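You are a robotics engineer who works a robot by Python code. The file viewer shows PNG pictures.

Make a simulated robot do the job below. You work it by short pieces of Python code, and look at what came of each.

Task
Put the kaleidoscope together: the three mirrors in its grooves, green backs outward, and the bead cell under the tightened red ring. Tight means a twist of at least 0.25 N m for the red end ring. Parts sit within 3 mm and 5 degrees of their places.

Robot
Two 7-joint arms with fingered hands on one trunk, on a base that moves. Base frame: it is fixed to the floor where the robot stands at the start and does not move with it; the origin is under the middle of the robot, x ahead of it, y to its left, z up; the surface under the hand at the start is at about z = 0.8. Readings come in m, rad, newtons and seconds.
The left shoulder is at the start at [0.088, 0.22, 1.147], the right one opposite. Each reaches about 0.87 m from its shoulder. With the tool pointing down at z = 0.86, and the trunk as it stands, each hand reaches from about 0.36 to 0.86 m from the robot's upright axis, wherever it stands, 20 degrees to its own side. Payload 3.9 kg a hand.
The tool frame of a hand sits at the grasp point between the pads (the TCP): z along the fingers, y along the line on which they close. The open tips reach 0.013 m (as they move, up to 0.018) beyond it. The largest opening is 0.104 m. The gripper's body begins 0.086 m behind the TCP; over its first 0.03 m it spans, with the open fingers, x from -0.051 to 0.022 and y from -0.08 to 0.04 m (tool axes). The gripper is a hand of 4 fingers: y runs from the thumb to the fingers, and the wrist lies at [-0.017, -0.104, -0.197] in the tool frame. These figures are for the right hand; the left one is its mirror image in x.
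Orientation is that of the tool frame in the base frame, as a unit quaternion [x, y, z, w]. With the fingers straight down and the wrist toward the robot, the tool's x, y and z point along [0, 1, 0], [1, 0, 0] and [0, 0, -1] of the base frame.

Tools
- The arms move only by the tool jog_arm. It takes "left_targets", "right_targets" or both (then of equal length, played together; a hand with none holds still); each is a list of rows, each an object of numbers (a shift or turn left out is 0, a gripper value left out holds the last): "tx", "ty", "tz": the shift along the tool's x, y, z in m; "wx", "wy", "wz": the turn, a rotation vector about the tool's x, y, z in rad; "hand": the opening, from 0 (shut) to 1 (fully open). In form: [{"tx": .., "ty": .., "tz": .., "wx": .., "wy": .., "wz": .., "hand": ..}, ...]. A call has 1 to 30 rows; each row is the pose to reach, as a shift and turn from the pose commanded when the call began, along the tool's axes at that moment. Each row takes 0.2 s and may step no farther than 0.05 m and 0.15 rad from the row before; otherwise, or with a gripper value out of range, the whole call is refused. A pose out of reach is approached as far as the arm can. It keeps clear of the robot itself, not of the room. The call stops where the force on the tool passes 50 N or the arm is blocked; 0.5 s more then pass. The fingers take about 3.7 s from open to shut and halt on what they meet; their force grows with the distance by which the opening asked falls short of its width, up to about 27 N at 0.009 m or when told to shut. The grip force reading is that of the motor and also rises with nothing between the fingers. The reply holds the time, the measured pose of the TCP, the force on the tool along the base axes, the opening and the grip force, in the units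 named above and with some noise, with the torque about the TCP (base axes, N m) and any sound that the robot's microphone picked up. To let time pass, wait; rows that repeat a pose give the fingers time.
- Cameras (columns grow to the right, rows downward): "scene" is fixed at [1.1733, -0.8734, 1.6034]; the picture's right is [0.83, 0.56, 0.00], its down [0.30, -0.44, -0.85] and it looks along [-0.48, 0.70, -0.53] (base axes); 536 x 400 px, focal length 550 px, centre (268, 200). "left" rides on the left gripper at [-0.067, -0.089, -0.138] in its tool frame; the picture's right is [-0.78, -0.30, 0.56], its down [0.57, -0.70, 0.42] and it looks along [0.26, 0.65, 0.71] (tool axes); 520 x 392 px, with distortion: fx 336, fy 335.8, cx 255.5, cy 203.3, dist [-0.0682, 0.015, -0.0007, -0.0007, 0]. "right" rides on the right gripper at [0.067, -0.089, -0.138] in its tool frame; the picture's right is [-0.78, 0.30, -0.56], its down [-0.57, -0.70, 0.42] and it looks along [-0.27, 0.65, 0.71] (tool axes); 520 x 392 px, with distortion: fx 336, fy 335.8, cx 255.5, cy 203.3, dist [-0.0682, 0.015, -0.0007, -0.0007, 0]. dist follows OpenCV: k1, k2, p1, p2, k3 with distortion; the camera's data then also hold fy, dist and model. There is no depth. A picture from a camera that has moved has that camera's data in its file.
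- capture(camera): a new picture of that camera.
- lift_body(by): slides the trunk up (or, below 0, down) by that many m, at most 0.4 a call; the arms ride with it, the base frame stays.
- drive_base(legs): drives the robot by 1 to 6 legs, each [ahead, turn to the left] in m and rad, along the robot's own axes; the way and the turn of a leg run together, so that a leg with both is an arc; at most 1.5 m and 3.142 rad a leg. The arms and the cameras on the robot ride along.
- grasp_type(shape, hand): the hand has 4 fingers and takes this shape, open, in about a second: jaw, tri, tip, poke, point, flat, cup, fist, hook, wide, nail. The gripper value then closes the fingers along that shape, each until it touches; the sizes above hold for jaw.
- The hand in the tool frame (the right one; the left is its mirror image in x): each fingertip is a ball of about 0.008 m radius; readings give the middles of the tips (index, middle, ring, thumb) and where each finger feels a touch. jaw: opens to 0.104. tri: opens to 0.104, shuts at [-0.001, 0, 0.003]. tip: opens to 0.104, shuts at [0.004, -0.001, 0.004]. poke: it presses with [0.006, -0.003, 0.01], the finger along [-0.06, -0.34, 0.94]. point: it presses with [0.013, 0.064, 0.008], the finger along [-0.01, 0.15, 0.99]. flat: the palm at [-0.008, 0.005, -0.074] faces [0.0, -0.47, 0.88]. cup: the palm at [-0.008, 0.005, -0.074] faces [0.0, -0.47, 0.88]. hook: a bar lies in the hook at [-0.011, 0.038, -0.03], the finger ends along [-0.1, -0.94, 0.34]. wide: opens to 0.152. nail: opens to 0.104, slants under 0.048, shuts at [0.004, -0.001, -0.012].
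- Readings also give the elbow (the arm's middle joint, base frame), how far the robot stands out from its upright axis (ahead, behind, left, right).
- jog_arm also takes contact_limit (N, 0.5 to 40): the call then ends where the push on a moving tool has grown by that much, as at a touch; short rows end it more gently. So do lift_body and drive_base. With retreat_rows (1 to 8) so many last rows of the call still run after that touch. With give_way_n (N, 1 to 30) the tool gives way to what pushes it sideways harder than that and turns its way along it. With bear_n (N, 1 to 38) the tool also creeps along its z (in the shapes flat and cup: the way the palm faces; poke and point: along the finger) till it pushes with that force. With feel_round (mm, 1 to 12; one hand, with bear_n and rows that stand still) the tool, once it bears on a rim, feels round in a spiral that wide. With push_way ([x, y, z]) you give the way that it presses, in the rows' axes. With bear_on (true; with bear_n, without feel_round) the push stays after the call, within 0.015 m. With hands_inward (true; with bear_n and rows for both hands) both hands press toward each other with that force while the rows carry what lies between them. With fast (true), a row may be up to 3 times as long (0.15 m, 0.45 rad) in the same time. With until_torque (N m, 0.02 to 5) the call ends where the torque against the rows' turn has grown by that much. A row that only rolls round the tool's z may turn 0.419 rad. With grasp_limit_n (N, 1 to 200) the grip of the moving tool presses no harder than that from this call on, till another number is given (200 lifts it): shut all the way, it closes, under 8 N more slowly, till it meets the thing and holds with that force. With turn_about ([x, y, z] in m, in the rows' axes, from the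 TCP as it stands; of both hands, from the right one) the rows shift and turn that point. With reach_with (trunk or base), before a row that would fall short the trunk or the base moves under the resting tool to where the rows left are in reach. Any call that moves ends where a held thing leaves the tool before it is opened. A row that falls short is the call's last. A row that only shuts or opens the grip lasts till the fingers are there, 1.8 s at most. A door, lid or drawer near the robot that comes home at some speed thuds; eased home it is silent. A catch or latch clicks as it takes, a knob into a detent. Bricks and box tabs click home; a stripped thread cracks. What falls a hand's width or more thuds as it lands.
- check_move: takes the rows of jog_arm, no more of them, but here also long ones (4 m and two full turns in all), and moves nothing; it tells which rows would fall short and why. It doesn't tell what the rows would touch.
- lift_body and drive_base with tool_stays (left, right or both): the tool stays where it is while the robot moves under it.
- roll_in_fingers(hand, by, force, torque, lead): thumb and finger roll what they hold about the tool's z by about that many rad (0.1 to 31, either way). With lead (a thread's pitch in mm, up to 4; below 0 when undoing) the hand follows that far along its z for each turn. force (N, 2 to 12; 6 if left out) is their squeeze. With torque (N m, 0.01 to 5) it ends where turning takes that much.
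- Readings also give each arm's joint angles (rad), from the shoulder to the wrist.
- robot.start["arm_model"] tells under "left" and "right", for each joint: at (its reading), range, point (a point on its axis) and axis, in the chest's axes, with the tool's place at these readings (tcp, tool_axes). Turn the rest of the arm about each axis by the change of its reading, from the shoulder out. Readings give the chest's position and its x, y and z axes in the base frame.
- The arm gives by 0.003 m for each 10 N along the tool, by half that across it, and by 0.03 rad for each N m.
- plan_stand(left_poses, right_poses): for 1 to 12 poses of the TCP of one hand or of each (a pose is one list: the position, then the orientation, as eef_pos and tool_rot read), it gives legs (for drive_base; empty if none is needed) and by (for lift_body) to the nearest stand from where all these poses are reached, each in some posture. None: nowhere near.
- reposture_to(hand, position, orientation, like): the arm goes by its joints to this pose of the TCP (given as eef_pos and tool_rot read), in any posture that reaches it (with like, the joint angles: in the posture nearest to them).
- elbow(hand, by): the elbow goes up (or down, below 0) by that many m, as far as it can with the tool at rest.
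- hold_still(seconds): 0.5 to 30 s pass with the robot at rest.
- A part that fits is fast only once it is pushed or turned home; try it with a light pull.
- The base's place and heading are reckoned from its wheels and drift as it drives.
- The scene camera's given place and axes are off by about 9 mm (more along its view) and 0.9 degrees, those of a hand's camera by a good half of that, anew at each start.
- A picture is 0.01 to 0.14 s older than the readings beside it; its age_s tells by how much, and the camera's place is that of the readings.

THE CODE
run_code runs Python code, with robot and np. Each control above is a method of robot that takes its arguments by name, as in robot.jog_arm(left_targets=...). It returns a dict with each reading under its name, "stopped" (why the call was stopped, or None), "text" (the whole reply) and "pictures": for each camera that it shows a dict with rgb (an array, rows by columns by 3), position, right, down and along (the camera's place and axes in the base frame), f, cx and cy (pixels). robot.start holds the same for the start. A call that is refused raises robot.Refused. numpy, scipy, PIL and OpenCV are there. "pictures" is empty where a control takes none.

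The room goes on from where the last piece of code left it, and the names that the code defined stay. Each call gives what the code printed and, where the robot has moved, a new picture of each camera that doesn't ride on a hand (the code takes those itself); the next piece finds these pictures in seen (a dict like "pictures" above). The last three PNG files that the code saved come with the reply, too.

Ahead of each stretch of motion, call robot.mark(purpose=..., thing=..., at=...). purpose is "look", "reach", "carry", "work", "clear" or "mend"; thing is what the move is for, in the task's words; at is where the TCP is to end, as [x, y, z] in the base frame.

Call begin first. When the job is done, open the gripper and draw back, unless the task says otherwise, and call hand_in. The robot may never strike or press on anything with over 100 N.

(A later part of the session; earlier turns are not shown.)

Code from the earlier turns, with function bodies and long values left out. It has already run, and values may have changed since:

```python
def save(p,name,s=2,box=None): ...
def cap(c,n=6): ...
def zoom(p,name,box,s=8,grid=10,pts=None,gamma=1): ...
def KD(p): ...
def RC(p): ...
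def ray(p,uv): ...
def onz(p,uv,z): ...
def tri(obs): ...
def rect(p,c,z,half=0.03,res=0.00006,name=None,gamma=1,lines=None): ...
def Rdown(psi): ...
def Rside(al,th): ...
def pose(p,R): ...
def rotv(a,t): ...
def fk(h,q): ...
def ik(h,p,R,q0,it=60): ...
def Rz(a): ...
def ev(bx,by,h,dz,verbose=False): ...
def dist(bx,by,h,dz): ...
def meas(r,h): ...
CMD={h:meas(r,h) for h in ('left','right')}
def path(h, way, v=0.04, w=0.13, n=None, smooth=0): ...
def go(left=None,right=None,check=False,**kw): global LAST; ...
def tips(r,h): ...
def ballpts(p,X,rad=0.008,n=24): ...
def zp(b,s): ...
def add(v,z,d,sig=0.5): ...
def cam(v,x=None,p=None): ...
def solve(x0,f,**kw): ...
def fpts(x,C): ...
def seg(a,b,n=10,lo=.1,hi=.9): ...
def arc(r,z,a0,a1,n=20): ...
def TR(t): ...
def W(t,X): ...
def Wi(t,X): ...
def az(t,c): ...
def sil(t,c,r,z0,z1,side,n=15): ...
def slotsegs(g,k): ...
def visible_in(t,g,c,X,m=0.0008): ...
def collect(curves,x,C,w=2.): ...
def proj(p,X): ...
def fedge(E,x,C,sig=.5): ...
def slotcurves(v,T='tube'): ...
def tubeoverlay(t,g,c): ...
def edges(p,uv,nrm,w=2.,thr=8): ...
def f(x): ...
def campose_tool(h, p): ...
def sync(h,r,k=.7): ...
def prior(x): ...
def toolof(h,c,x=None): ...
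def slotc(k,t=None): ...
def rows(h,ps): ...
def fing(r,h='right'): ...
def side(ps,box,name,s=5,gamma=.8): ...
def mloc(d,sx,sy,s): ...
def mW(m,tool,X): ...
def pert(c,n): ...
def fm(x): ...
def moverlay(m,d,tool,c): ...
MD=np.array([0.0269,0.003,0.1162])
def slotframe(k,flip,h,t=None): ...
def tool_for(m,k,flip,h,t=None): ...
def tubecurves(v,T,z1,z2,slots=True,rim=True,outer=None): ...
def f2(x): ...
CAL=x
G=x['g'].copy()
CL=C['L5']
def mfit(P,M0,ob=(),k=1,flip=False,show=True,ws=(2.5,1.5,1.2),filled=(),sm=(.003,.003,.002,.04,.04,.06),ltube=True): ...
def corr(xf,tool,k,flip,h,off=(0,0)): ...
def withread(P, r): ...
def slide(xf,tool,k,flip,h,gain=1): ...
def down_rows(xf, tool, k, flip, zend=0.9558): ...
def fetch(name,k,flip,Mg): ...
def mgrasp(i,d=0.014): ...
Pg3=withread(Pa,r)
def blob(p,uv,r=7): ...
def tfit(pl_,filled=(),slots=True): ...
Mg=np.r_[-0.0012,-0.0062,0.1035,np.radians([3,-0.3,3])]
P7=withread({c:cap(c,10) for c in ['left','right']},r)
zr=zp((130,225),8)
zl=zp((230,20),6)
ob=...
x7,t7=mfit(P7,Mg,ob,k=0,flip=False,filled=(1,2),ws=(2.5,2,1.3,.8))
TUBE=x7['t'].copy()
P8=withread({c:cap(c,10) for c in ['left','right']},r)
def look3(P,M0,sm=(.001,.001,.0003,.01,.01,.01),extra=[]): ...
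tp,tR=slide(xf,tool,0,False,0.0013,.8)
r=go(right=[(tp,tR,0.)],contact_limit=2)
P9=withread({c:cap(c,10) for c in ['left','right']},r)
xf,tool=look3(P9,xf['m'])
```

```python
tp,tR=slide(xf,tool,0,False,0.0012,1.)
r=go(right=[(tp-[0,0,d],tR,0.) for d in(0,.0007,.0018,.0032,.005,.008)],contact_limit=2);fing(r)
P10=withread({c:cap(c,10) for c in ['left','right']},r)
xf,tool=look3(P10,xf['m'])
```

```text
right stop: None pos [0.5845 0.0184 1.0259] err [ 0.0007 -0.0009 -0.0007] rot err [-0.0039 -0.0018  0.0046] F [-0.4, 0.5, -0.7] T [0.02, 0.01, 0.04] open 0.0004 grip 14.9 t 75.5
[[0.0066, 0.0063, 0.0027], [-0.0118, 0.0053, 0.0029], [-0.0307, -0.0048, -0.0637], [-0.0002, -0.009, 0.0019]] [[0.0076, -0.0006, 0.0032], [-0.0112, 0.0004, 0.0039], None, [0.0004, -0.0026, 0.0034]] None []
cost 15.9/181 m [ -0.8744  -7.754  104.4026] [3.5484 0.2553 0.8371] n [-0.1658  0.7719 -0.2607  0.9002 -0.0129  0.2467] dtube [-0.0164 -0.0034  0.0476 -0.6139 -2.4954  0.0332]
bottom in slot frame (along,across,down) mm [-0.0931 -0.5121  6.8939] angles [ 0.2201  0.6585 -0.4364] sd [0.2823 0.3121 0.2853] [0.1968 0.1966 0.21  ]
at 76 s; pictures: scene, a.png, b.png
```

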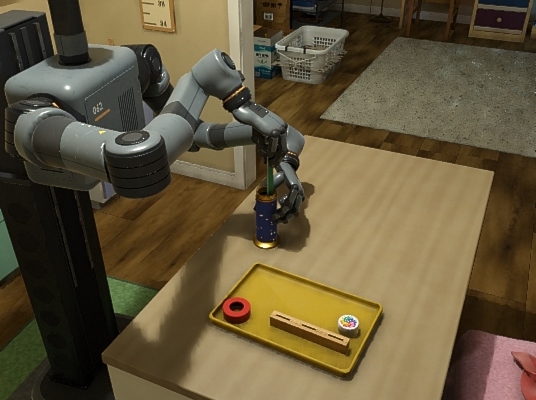

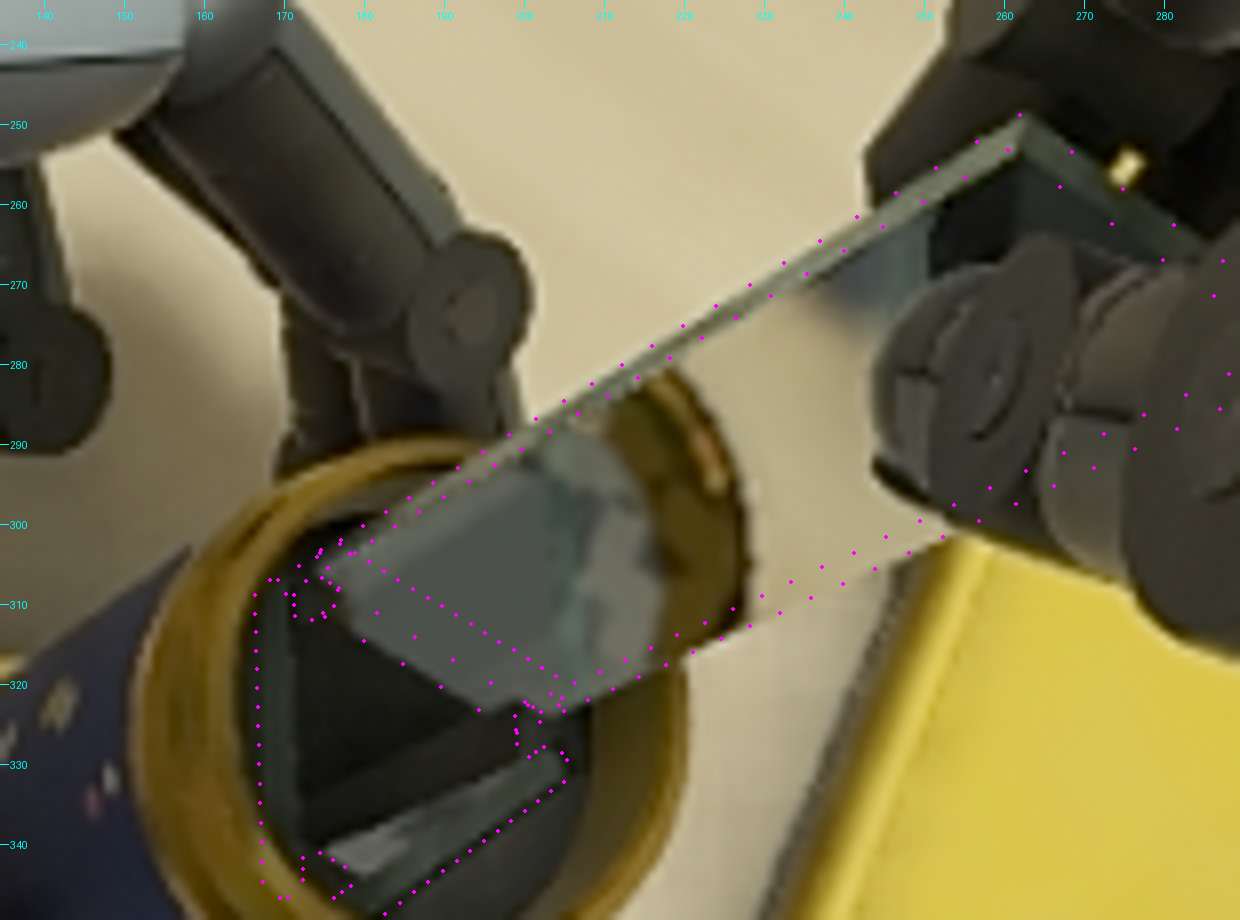

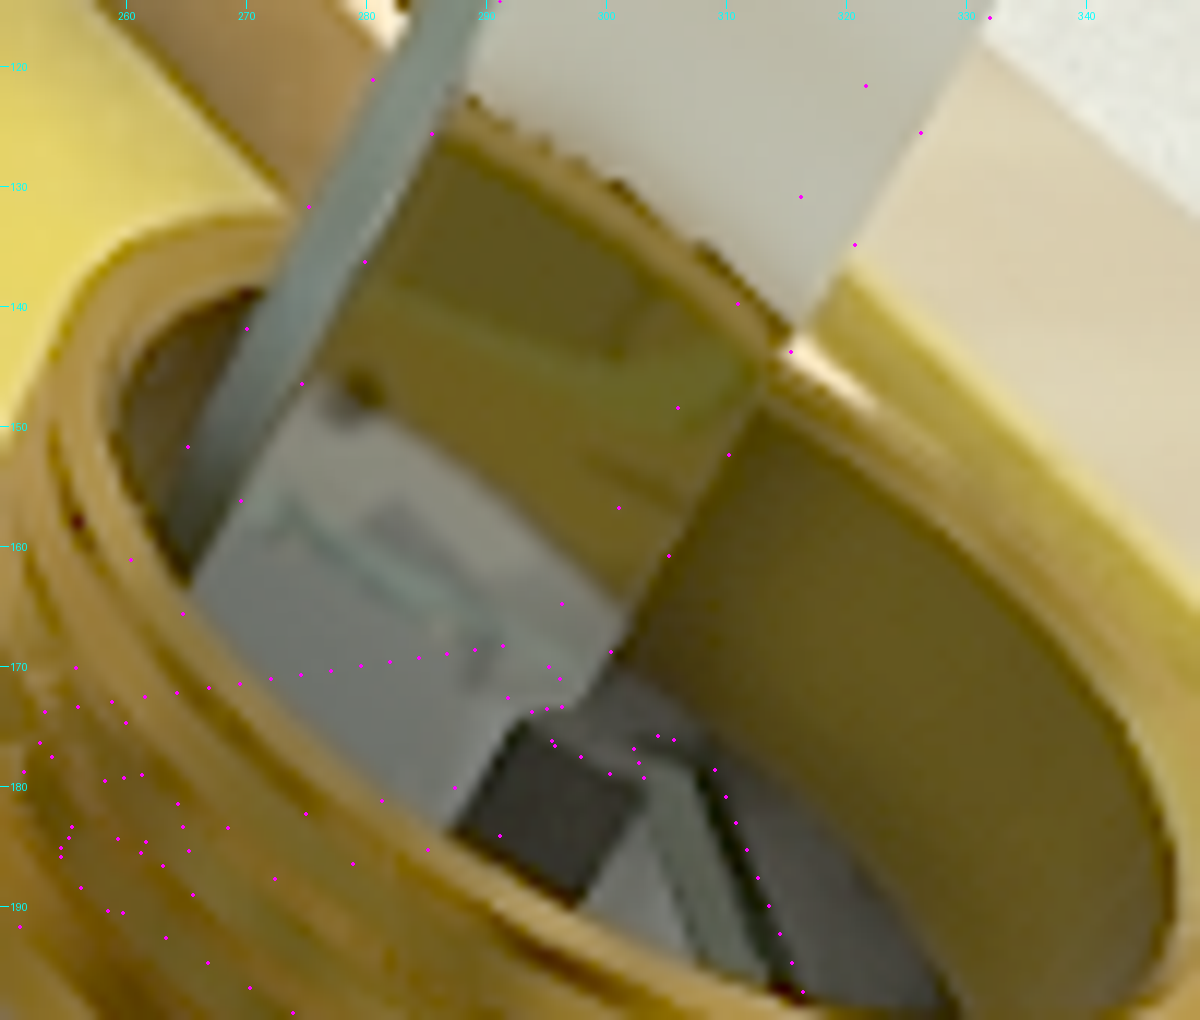

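```python
pr=down_rows(xf,tool,0,False,0.9565)
r=go(right=pr,contact_limit=3);fing(r)
Pa={c:cap(c,2) for c in ['left','right']}
if not r['stopped']:
    robot.mark(purpose='clear',thing='third mirror',at=CMD['right'][0].tolist())
    r=go(right=[(*CMD['right'],0.13)]);fing(r)
Pb={c:cap(c) for c in ['left','right']}
side([Pa['right'],Pb['right']],(180,215,320,355),'a.png',5,.6)
side([Pa['left'],Pb['left']],(230,60,400,240),'b.png',4,.6)
```

```text
move [ 0.      0.0012 -0.0693]
right stop: None pos [0.584  0.0194 0.9559] err [ 0.0002 -0.0011 -0.0014] rot err [-0.0039 -0.0018  0.0046] F [0.8, -0.4, -0.7] T [-0.01, -0.01, -0.01] open 0.0004 grip 14.9 t 78.8
[[0.0066, 0.0063, 0.0027], [-0.0118, 0.0053, 0.0029], [-0.0307, -0.0048, -0.0637], [-0.0002, -0.009, 0.0019]] [[0.0068, 0.0005, 0.003], [-0.0109, -0.0001, 0.0024], None, [-0.0003, -0.0032, 0.0023]] None []
right stop: None pos [0.5841 0.0194 0.956 ] err [ 0.0003 -0.0011 -0.0013] rot err [-0.0039 -0.0018  0.0046] F [0.2, 0.1, -0.1] T [-0.02, -0.01, 0.0] open 0.0148 grip 0.1 t 80.3
[[0.0082, 0.0135, 0.0046], [-0.011, 0.0145, 0.0037], [-0.0294, -0.007, -0.0551], [-0.0003, -0.0147, 0.0024]] None [-0.04, -0.12, -0.24] []
at 80 s; pictures: scene, a.png, b.png
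```

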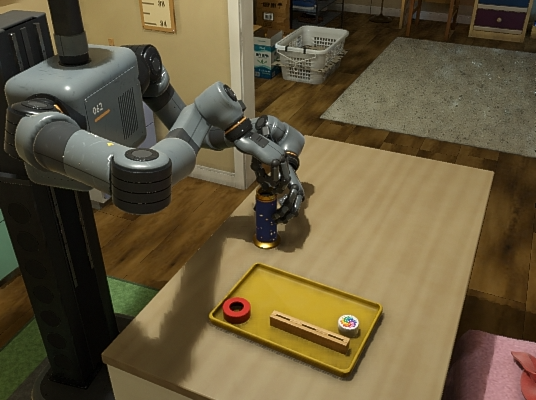

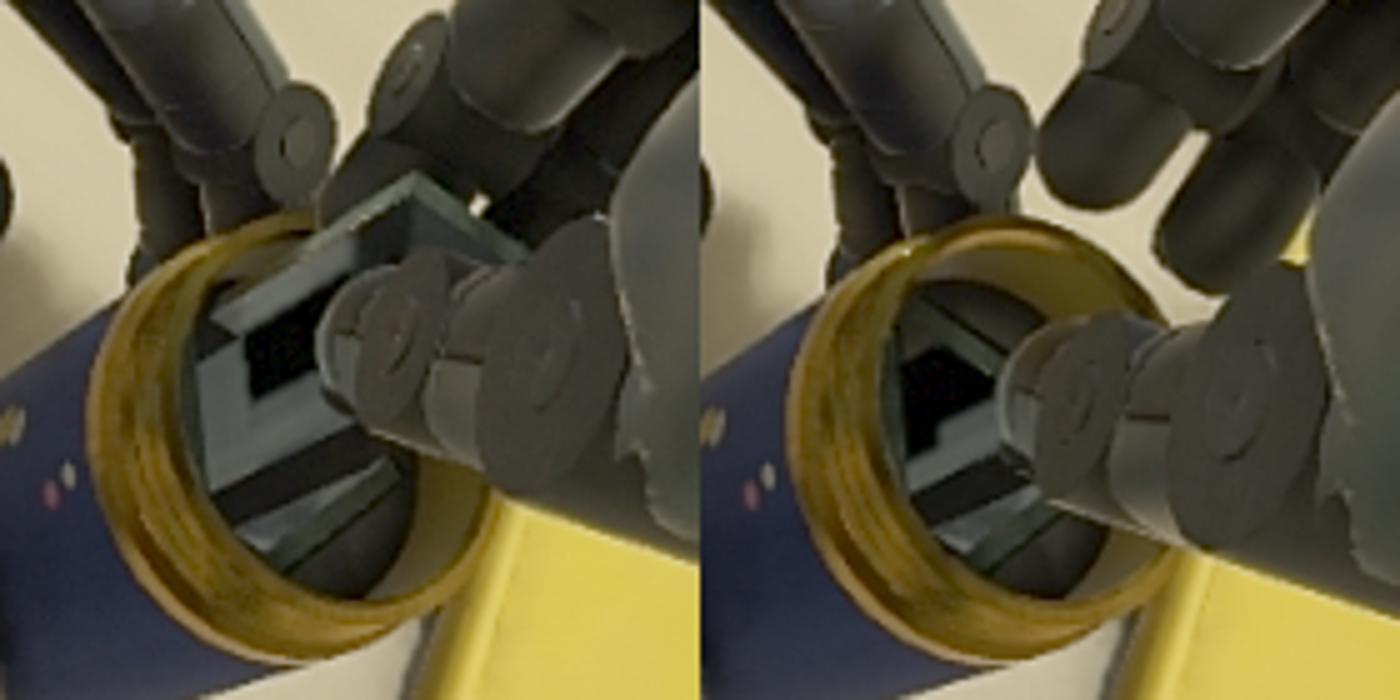

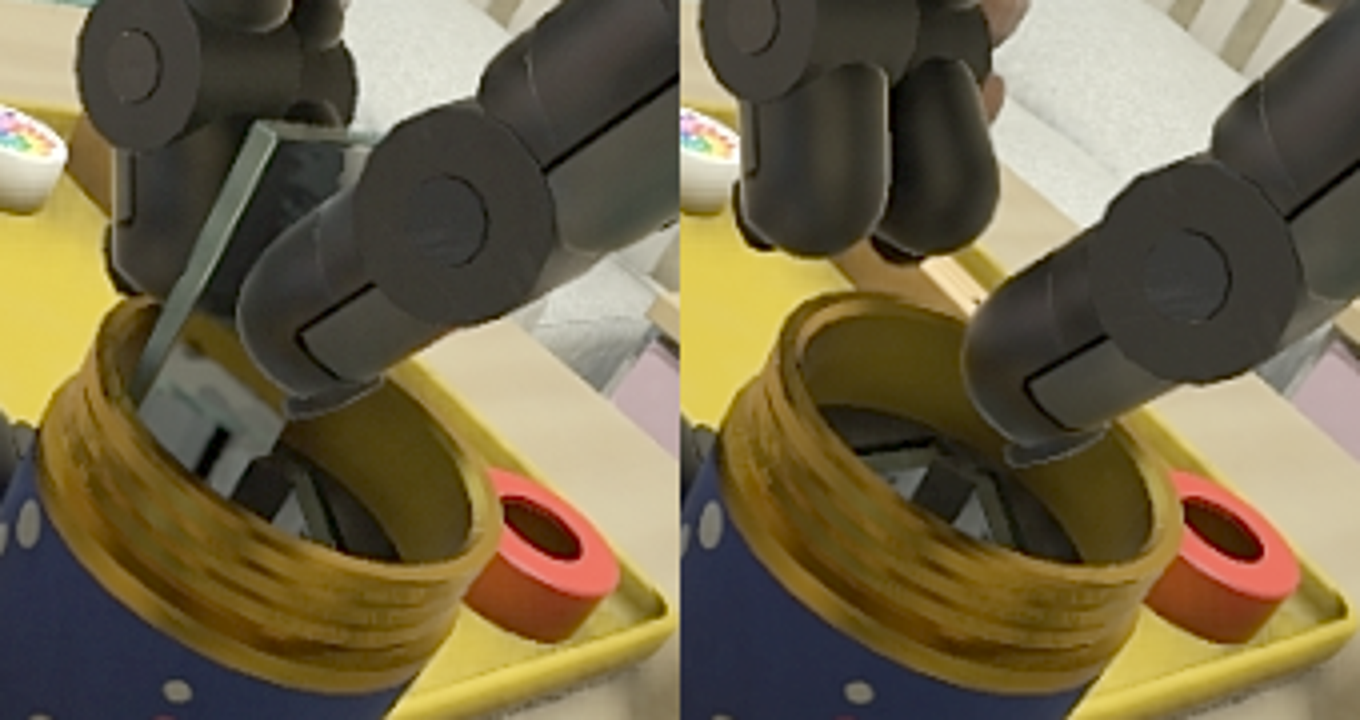

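```python
Cv={v:cam(v) for v in('L2','L3','R0','R1','R2','R3','L0','S')};Cv['G3']=cam('right',p=Pg3['right'])
def T6(p): return np.r_[p[:3],0,0,0]
cu=[]
for v in('L2','L3','R1','L0','R0'):
    cu.append((v,lambda x,c:x['c'][:3]+arc(x['c'][3]-.0004,0,az(T6(x['c']),c)+100,az(T6(x['c']),c)+260,14)))
    cu.append((v,lambda x,c:x['c'][:3]+arc(x['c'][3]-.0004,-x['c'][4],az(T6(x['c']),c)-70,az(T6(x['c']),c)+70,12)))
for v in('L2','L3'):
    for sd_ in(1,-1): cu.append((v,lambda x,c,sd_=sd_:sil(T6(x['c']),c,x['c'][3],-.017,-.003,sd_,6)))
xc=dict(c=np.r_[CAL['cell'],0.0198,0.02])
for w in(2.5,1.5):
    EE=collect(cu,xc,Cv,w);xc,sd,s=solve(xc,lambda x:np.concatenate(fedge(EE,x,Cv)),loss='soft_l1')
print('cell',xc,sd,s.cost);CELL=xc['c']
cu=[]
for v in('L2','R2','R3','R0','S'):
    cu.append((v,lambda x,c:x['c'][:3]+arc(x['c'][3]-.0003,0,az(T6(x['c']),c)+100,az(T6(x['c']),c)+260,14)))
    if v!='L2': cu.append((v,lambda x,c:x['c'][:3]+arc(x['c'][3]-.0003,-x['c'][4],az(T6(x['c']),c)-70,az(T6(x['c']),c)+70,12)))
xr=dict(c=np.r_[CAL['ring'],0.029,0.02])
for w in(3,1.5):
    EE=collect(cu,xr,Cv,w);xr,sd,s=solve(xr,lambda x:np.concatenate(fedge(EE,x,Cv)),loss='soft_l1')
print('ring',xr,sd,s.cost);RING=xr['c']
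def cyl(c,p): return proj(c,np.r_[p[:3]+arc(p[3],0,0,350,36),p[:3]+arc(p[3],-p[4],0,350,36)])
zoom(Cv['G3'],'a.png',(190,225,270,295),10,pts=cyl(Cv['G3'],CELL))
zoom(Cv['R3'],'b.png',(10,200,125,310),8,pts=cyl(Cv['R3'],RING))
rect(Cv['R1'],(0.80,-0.16),0.82,half=0.19,res=0.0004,name='c.png');
print(tri([(Cv['L2'],(201,121.5)),(Cv['R1'],(115.5,188)),(Cv['S'],(382.5,306))]))
```

```text
cell {'c': array([ 0.8729, -0.139 ,  0.8284,  0.0196,  0.0218])} {'c': array([0.0002, 0.0002, 0.0002, 0.0001, 0.0003])} 10.574219192231366
ring {'c': array([ 0.6676, -0.2264,  0.8272,  0.028 ,  0.0215])} {'c': array([0.0001, 0.0001, 0.0003, 0.0001, 0.0008])} 23.195328998284253
(array([ 0.9037, -0.0521,  0.8175]), [array([-1.5, -0.3]), array([ 1.2, -0.2]), array([-1.4, -0.1])])
at 80 s; pictures: a.png, b.png, c.png
```

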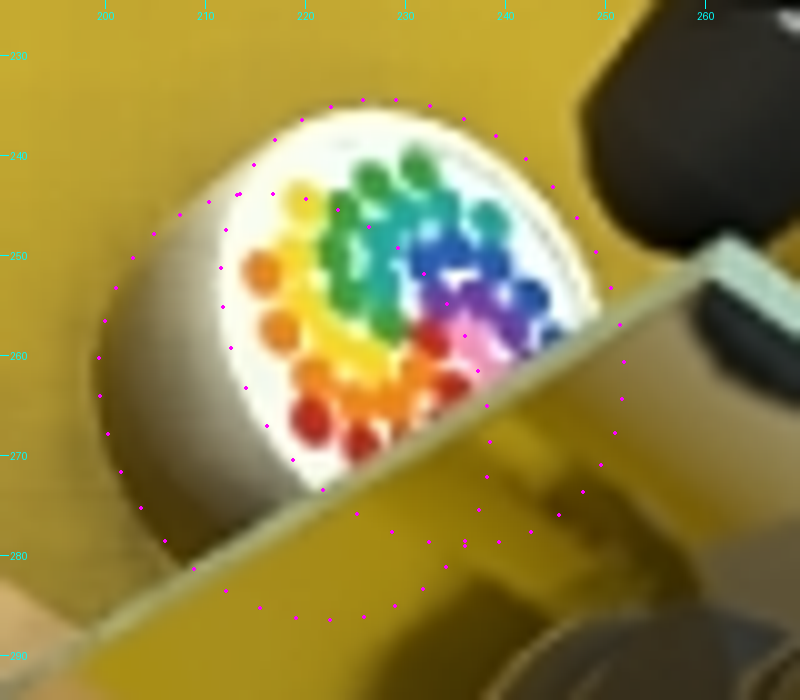

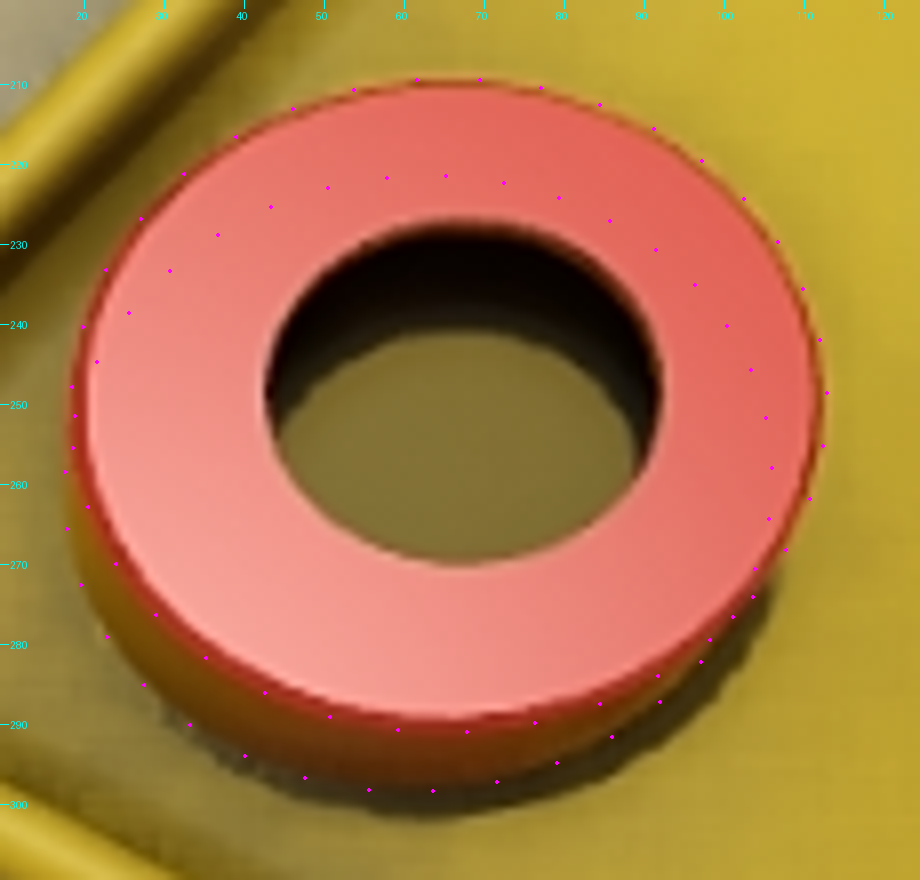

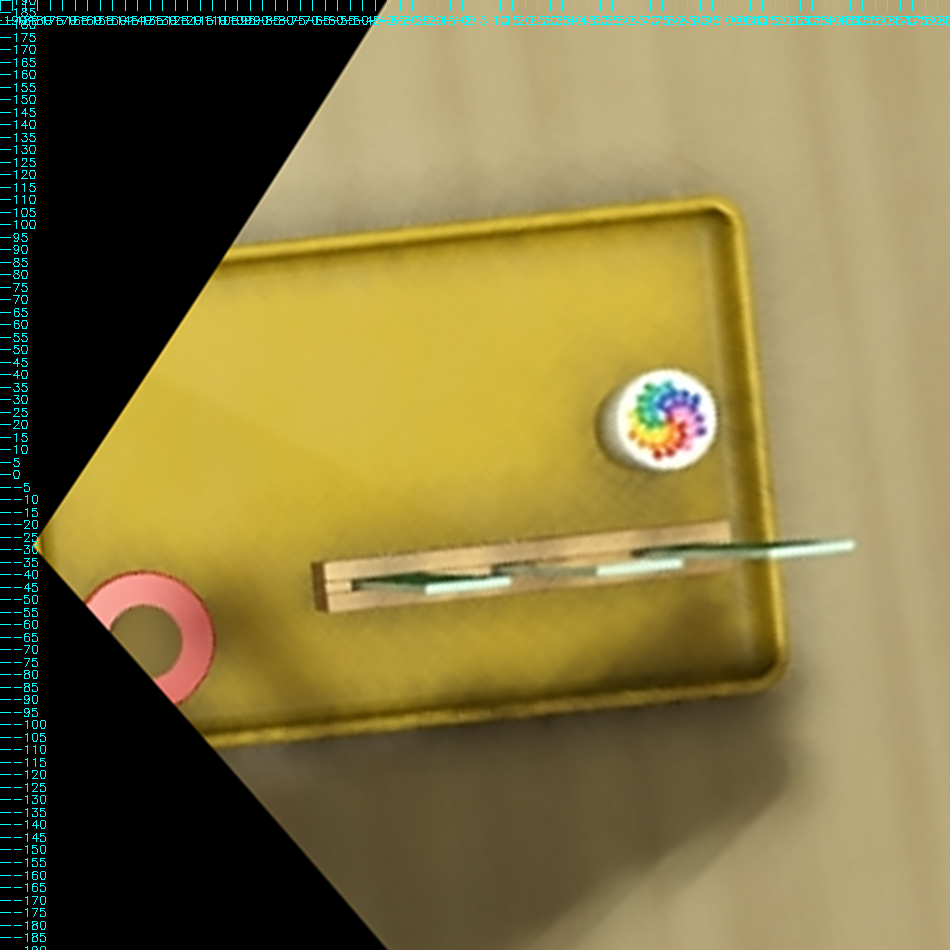

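```python
Rc_=Rdown(60);gc=np.r_[CELL[:2],CELL[2]-0.005+0.0014]-Rc_@[-0.001,0.0005,0.0036];p0,R0=CMD['right']
pr=path('right',[(p0+[0.003,-0.002,0.025],R0,0.2),((0.69,-0.04,0.975),Rdown(30),.35),(gc+[-0.012,0.006,0.06],Rc_,0.47),(gc+[0,0,0.018],Rc_,0.47)],v=0.028,smooth=.7)
robot.mark(purpose='reach',thing='bead cell',at=gc.tolist())
r=go(right=pr)
Pa=withread({c:cap(c) for c in ['left','right']},r);cr=cam('right',p=Pa['right'])
zoom(cr,'b.png',(170,180,350,360),5,gamma=.8,pts=cyl(cr,CELL))
zoom(Pa['left'],'a.png',(180,30,380,260),5,gamma=.7,pts=np.r_[tubeoverlay(TUBE,G,CL)[:87],cyl(CL,CELL)])
p,R=toolof('right',cr);print(R.T@(CELL[:3]-p))
```

```text
right stop: None pos [ 0.8718 -0.1406  0.8467] err [ 0.     -0.0016  0.0003] rot err [-0.0044 -0.0009 -0.0022] F [-0.2, -0.6, 0.1] T [0.01, 0.03, -0.02] open 0.0482 grip 0.0 t 84.0
[-0.0005  0.0014  0.0186]
at 84 s; pictures: scene, b.png, a.png
```

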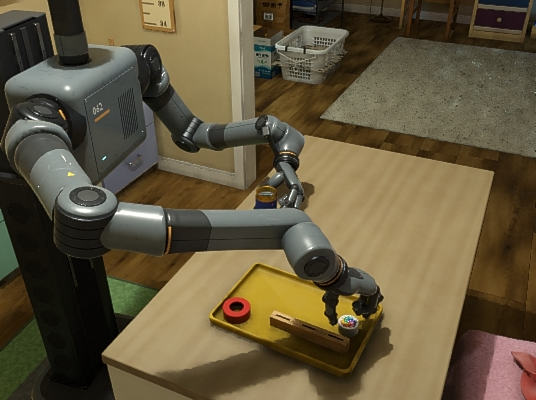

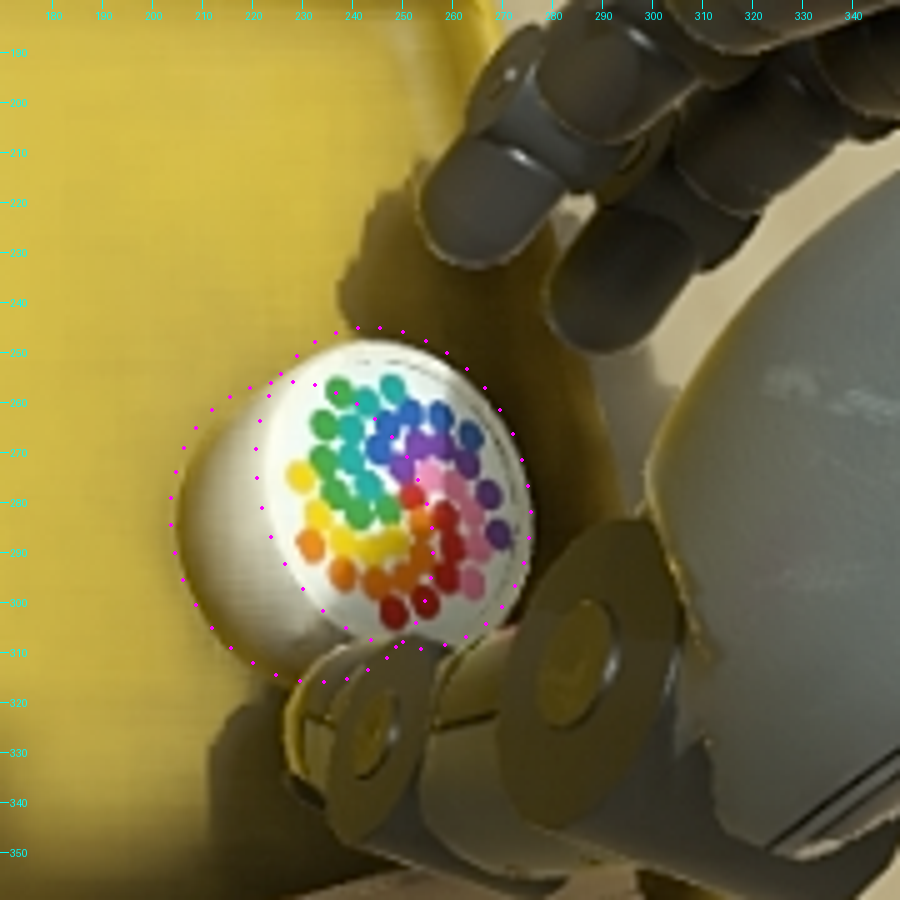

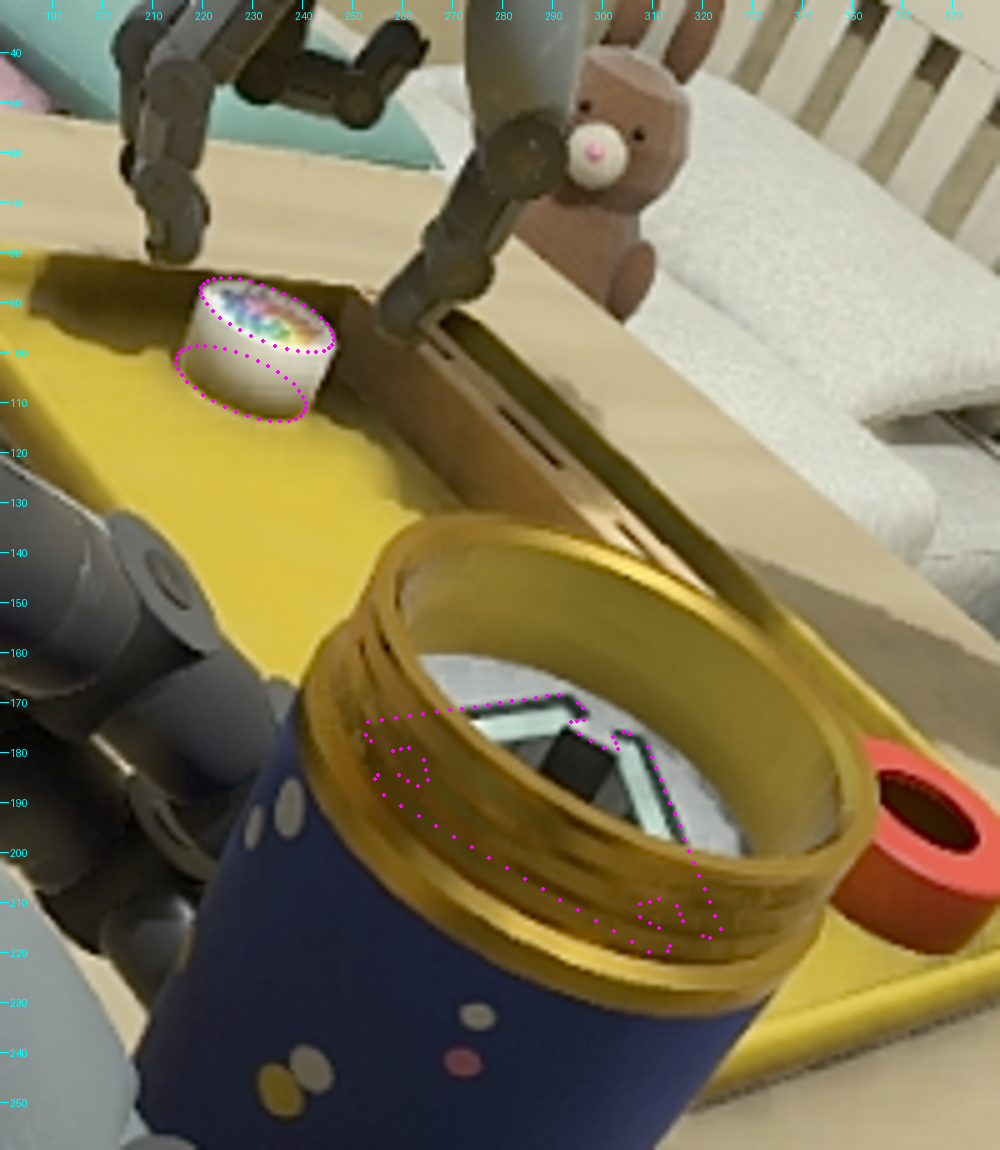

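```python
p0=CMD['right'][0]
r=go(right=[(p0-[0,0,d],Rc_,0.47) for d in(.005,.01,.015,.0198)],contact_limit=3)
if not r['stopped']:
    r=go(right=[(*CMD['right'],0.)],grasp_limit_n=8);fing(r)
    robot.mark(purpose='carry',thing='bead cell',at=[*map(float,TUBE[:2]),0.954])
    p0=CMD['right'][0]
    r=go(right=[(p0+[0,0,d],Rc_,0.) for d in(.004,.011,.02,.032)]);fing(r)
Pa=withread({c:cap(c) for c in ['left','right']},r);cr=cam('right',p=Pa['right'])
zoom(cr,'b.png',(200,200,330,330),7,gamma=.8,pts=cyl(cr,CELL+[0,0,.032,0,0]))
zoom(Pa['left'],'a.png',(200,30,300,120),9,gamma=.7,pts=cyl(CL,CELL+[0,0,.032,0,0]))
```

```text
right stop: None pos [ 0.8715 -0.1407  0.8253] err [-0.0003 -0.0017 -0.0013] rot err [-0.0039  0.001  -0.0028] F [0.5, 0.6, 0.1] T [0.02, -0.03, 0.01] open 0.0482 grip 0.1 t 85.3
right stop: None pos [ 0.8716 -0.1407  0.8257] err [-0.0002 -0.0017 -0.0009] rot err [-0.0039  0.001  -0.0028] F [0.1, 0.0, 0.7] T [0.01, -0.03, 0.0] open 0.0325 grip 6.0 t 86.8
[[0.0086, 0.0222, 0.0039], [-0.01, 0.0225, 0.0037], [-0.0304, -0.0063, -0.0584], [-0.0006, -0.0256, 0.0029]] [[0.0069, 0.0177, 0.0043], [-0.0083, 0.0179, 0.0035], None, [-0.0007, -0.0193, 0.0027]] [0.06, 0.14, 0.27] []
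right stop: None pos [ 0.872  -0.1398  0.8568] err [ 0.0002 -0.0008 -0.0018] rot err [-0.0044 -0.0009 -0.0028] F [0.0, 0.1, -0.2] T [0.01, 0.0, -0.03] open 0.032 grip 7.9 t 88.1
[[0.0086, 0.0222, 0.0039], [-0.0107, 0.022, 0.0035], [-0.03, -0.0054, -0.0637], [0.0012, -0.0254, 0.0029]] [[0.0067, 0.0177, 0.0042], [-0.0086, 0.0162, 0.0037], None, [-0.0009, -0.0194, 0.0028]] None []
at 88 s; pictures: scene, b.png, a.png
```

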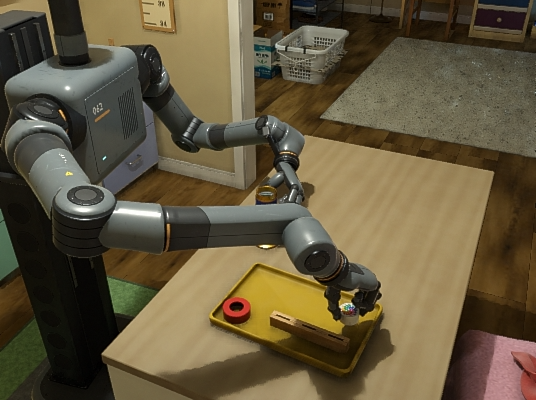

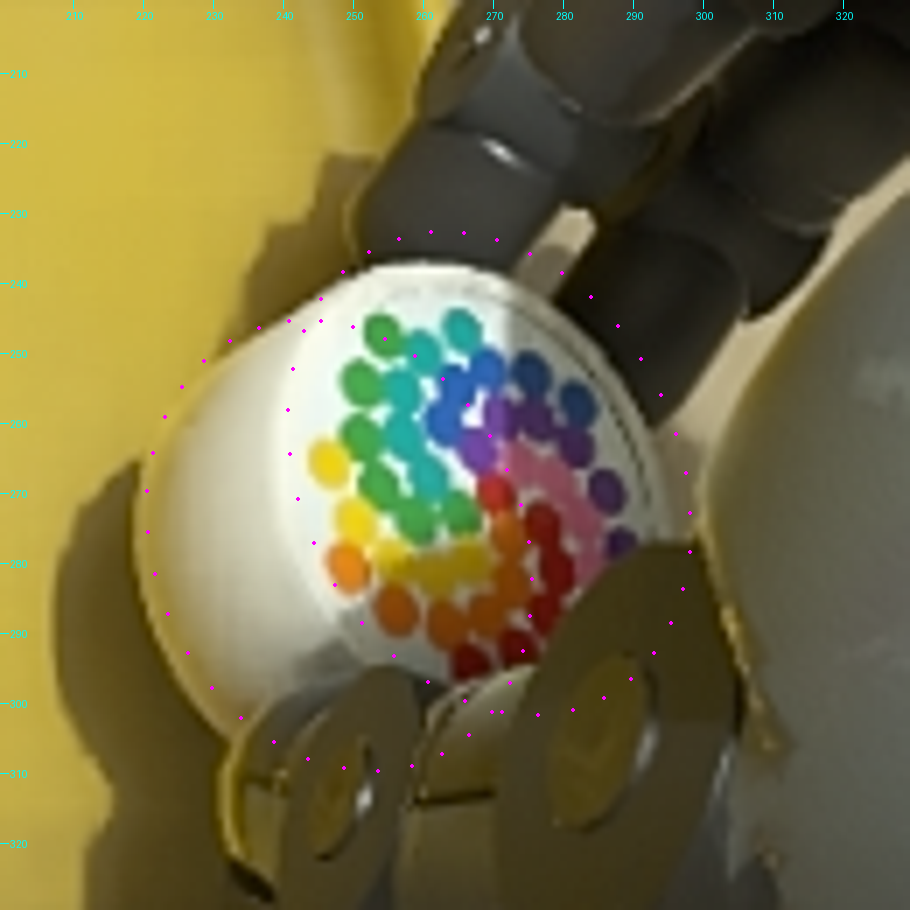

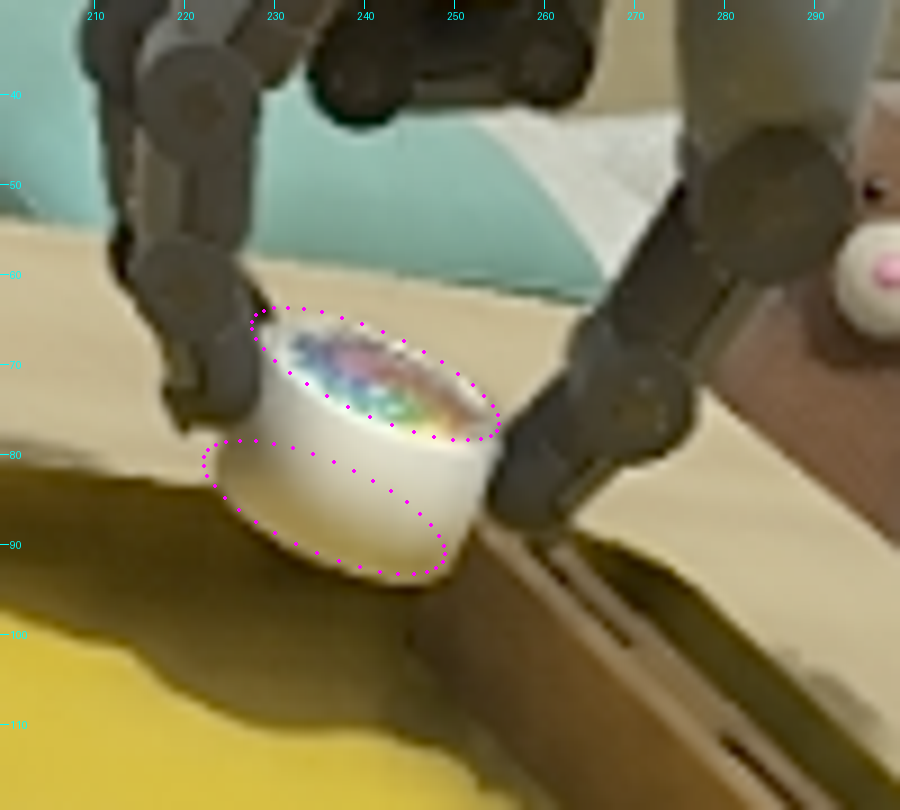

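```python
tc_=np.r_[TUBE[:2],0.968]-Rc_@[-0.0005,-0.0005,0];p0=CMD['right'][0]
r=go(right=path('right',[((0.78,-0.095,0.945),Rc_),((0.66,-0.03,0.99),Rc_),(tc_+[0.012,-0.006,0.018],Rc_),(tc_,Rc_)],v=0.026,smooth=1));fing(r)
P7=withread({c:cap(c,10) for c in ['left','right']},r);cr=cam('right',p=P7['right']);tool=toolof('right',cr)
pc=np.r_[tool[0]+tool[1]@[-0.0005,-0.0005,-0.0018],CELL[3:]]
zoom(cr,'a.png',(170,210,320,350),7,gamma=.7,pts=np.r_[cyl(cr,pc),tubeoverlay(TUBE,G,cr)[147:]])
zoom(P7['left'],'b.png',(230,70,400,240),6,gamma=.7,pts=np.r_[cyl(CL,pc),tubeoverlay(TUBE,G,CL)[147:]])
```

```text
right stop: None pos [0.5719 0.0191 0.9676] err [-0.0002  0.0017 -0.0004] rot err [-0.0044 -0.0009 -0.0028] F [0.3, -1.1, 0.7] T [0.02, -0.05, 0.02] open 0.0313 grip 8.5 t 91.6
[[0.0086, 0.0222, 0.0039], [-0.0109, 0.0239, 0.004], [-0.03, -0.0054, -0.0637], [-0.0001, -0.0253, 0.0031]] [[0.007, 0.0185, 0.0039], [-0.008, 0.0181, 0.0044], None, [-0.0008, -0.021, 0.0027]] None []
at 92 s; pictures: scene, a.png, b.png
```

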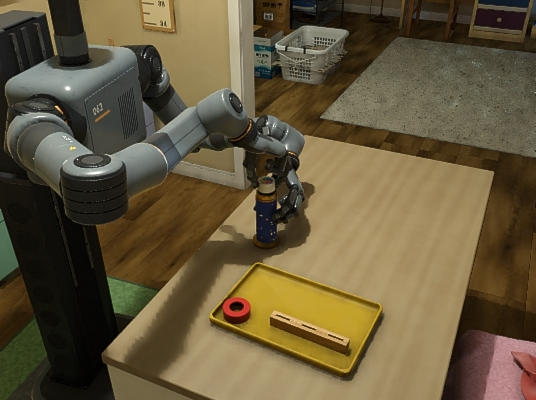

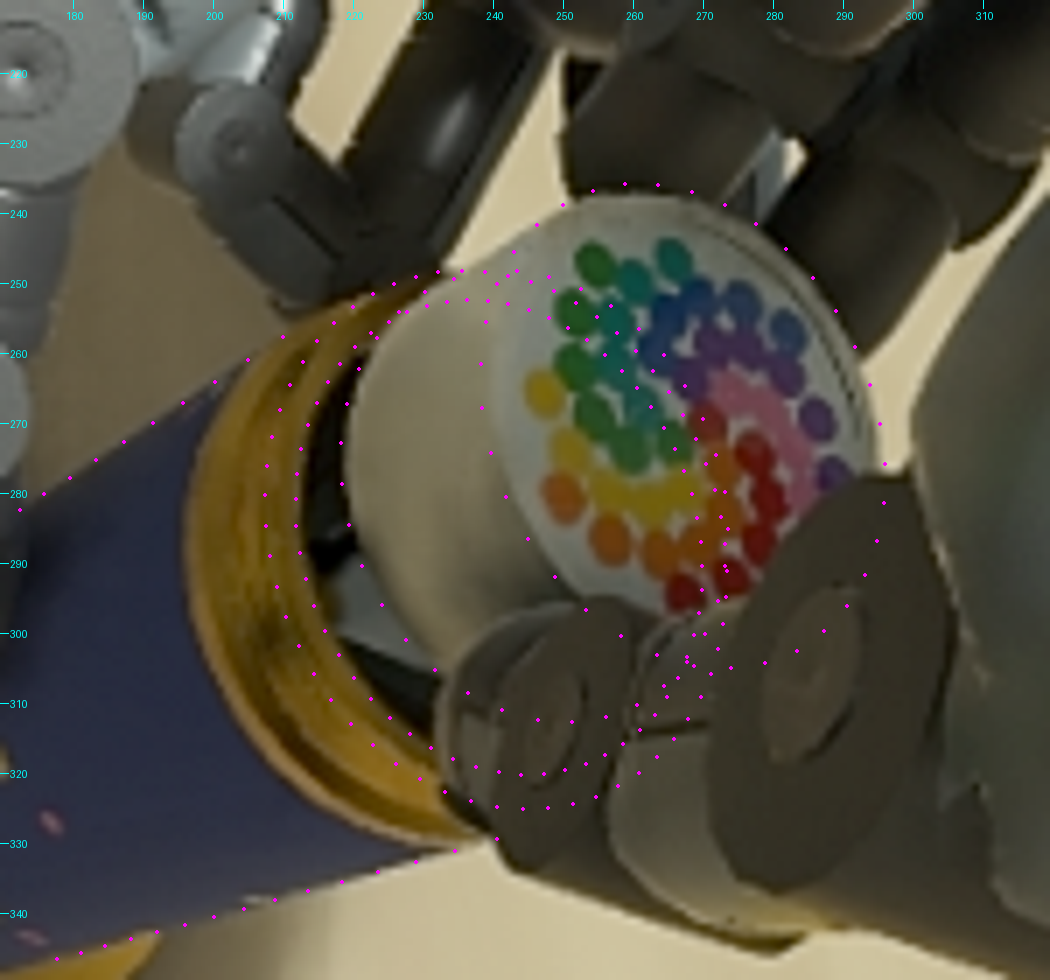

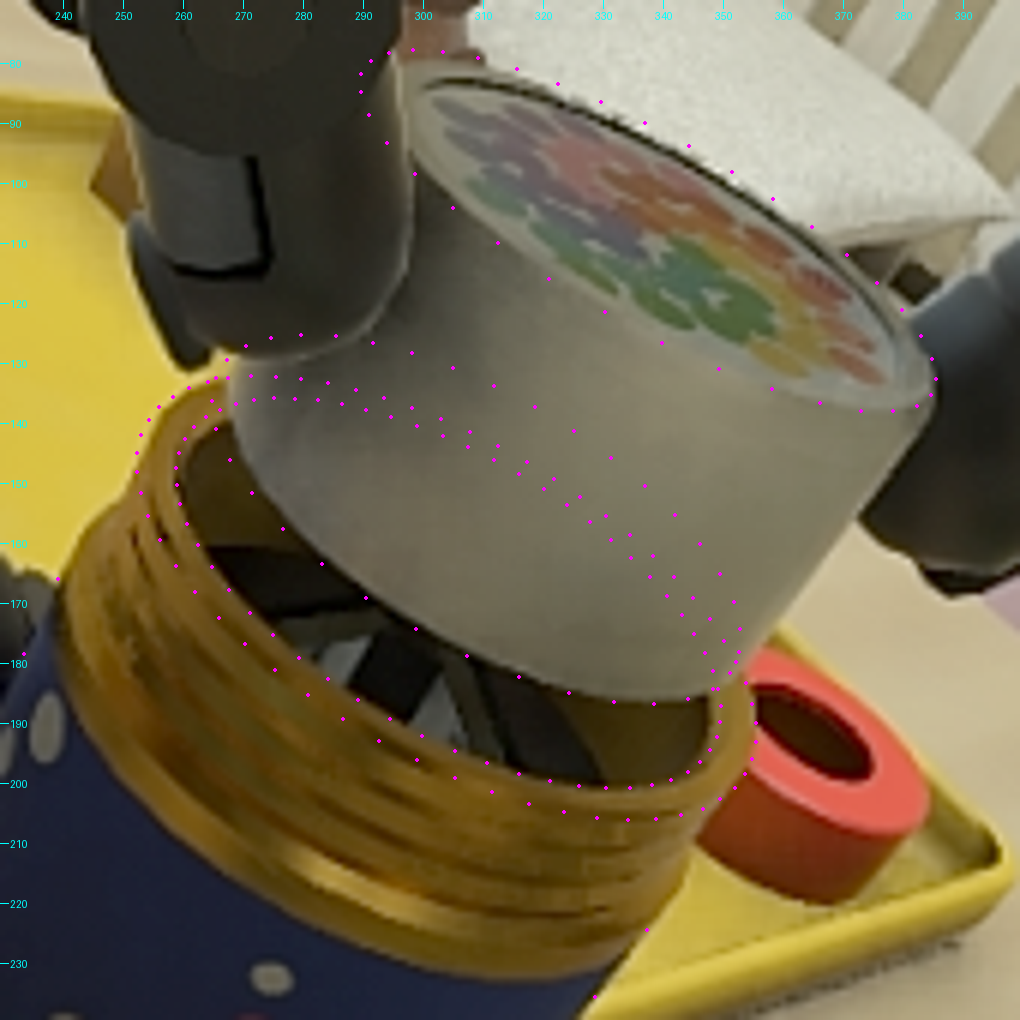

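```python
def cfit(P,c0,d0,spec,tspec,sd0=(.0003,.0008),ws=(3,2,1.2),boxr=(170,210,320,350),boxl=(230,70,400,240)):
    cl0=dict(CL,rgb=P['left']['rgb']);cr0=cam('right',p=P['right'])
    cams=lambda x:{'r':pert(cr0,x['n']),'l':cl0}
    T=lambda x:np.r_[x['c'],0]
    cu=[]
    for v,kind,a in spec:
        if kind=='top': cu.append((v,lambda x,c,a=a:W(T(x),arc(x['d'][0]-.0003,-.0002,az(T(x),c)+a[0],az(T(x),c)+a[1],16))))
        if kind=='bot': cu.append((v,lambda x,c,a=a:W(T(x),arc(x['d'][0]-.0003,-x['d'][1],az(T(x),c)+a[0],az(T(x),c)+a[1],16))))
        if kind=='hole': cu.append((v,lambda x,c,a=a:W(T(x),arc(CAL['rr'][0],0,az(T(x),c)+a[0],az(T(x),c)+a[1],24))))
        if kind=='sil': cu.append((v,lambda x,c,a=a:sil(T(x),c,x['d'][0],a[1],a[2],a[0],8)))
    cu+=tspec
    x=dict(c=np.array(c0,float),d=np.array(d0,float),n=np.zeros(6),t=TUBE.copy())
    for w in ws:
        EE=collect(cu,dict(x,g=G),cams(x),w)
        x,sd,s=solve(x,lambda x:np.concatenate(fedge(EE,dict(x,g=G),cams(x))+[x['n']/([.0006]*3+[.0012]*3),(x['t']-TUBE)/[.0005,.0005,.0002,.003,.003,.004],(x['d']-d0)/sd0,(x['c']-c0)/[.003,.003,.003,.05,.05]]),loss='soft_l1')
    b=Wi(x['t'],W(T(x),np.array([0,0,-x['d'][1]])))
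    off=TR(x['t'])@[b[0],b[1],0]
    print('cost %.1f/%d'%(s.cost,len(s.fun)),'top',x['c'][:3],'tilt deg',np.degrees(x['c'][3:]),'dims',x['d']*1e3,'n',x['n']*1e3,'dt',(x['t']-TUBE)*1e3)
    print('bottom offset from axis (world) mm',off[:2]*1e3,'height over rim',(b[2]-G[6])*1e3,'sd',sd['c'][:3]*1e3,np.degrees(sd['c'][3:]))
    c=cams(x)
    for v,nm,bx in(('r','a.png',boxr),('l','b.png',boxl)):
        zoom(c[v],nm,bx,6,gamma=.7,pts=np.r_[proj(c[v],W(T(x),np.r_[arc(x['d'][0],0,0,350,36),arc(x['d'][0],-x['d'][1],0,350,36)])),tubeoverlay(x['t'],G,c[v])[147:]])
    return x,off,b[2]-G[6],toolof('right',c['r'])
cspec=[('r','top',(130,260)),('r','bot',(-80,10)),('r','sil',(-1,-.018,-.003)),('l','top',(130,230)),('l','bot',(-75,75)),('l','sil',(1,-.018,-.003))]
tspec=tubecurves('r','t',(-.04,-.01),(-.04,-.01),slots=False,rim=False)+[('r',lambda x,c:W(x['t'],arc(G[4],G[6],az(x['t'],c)-50,az(x['t'],c)+15,12)))]+tubecurves('l','t',None,(-.06,-.008),slots=False)
xc,off,h,tool=cfit(P7,np.r_[pc[:3],0,0],[.0195,.0213],cspec,tspec)
```

```text
cost 18.9/164 top [0.5716 0.018  0.9694] tilt deg [ 0.4094 -0.0374] dims [19.5885 21.3025] n [ 0.0678 -0.021  -0.9139 -0.0831  0.0912 -0.0204] dt [-0.1101 -0.0527  0.1055  0.2676 -0.1006 -0.    ]
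bottom offset from axis (world) mm [-0.6425  1.4927] height over rim 6.476824895292697 sd [0.2172 0.2431 0.1973] [0.4642 0.4671]
at 92 s; pictures: a.png, b.png
```

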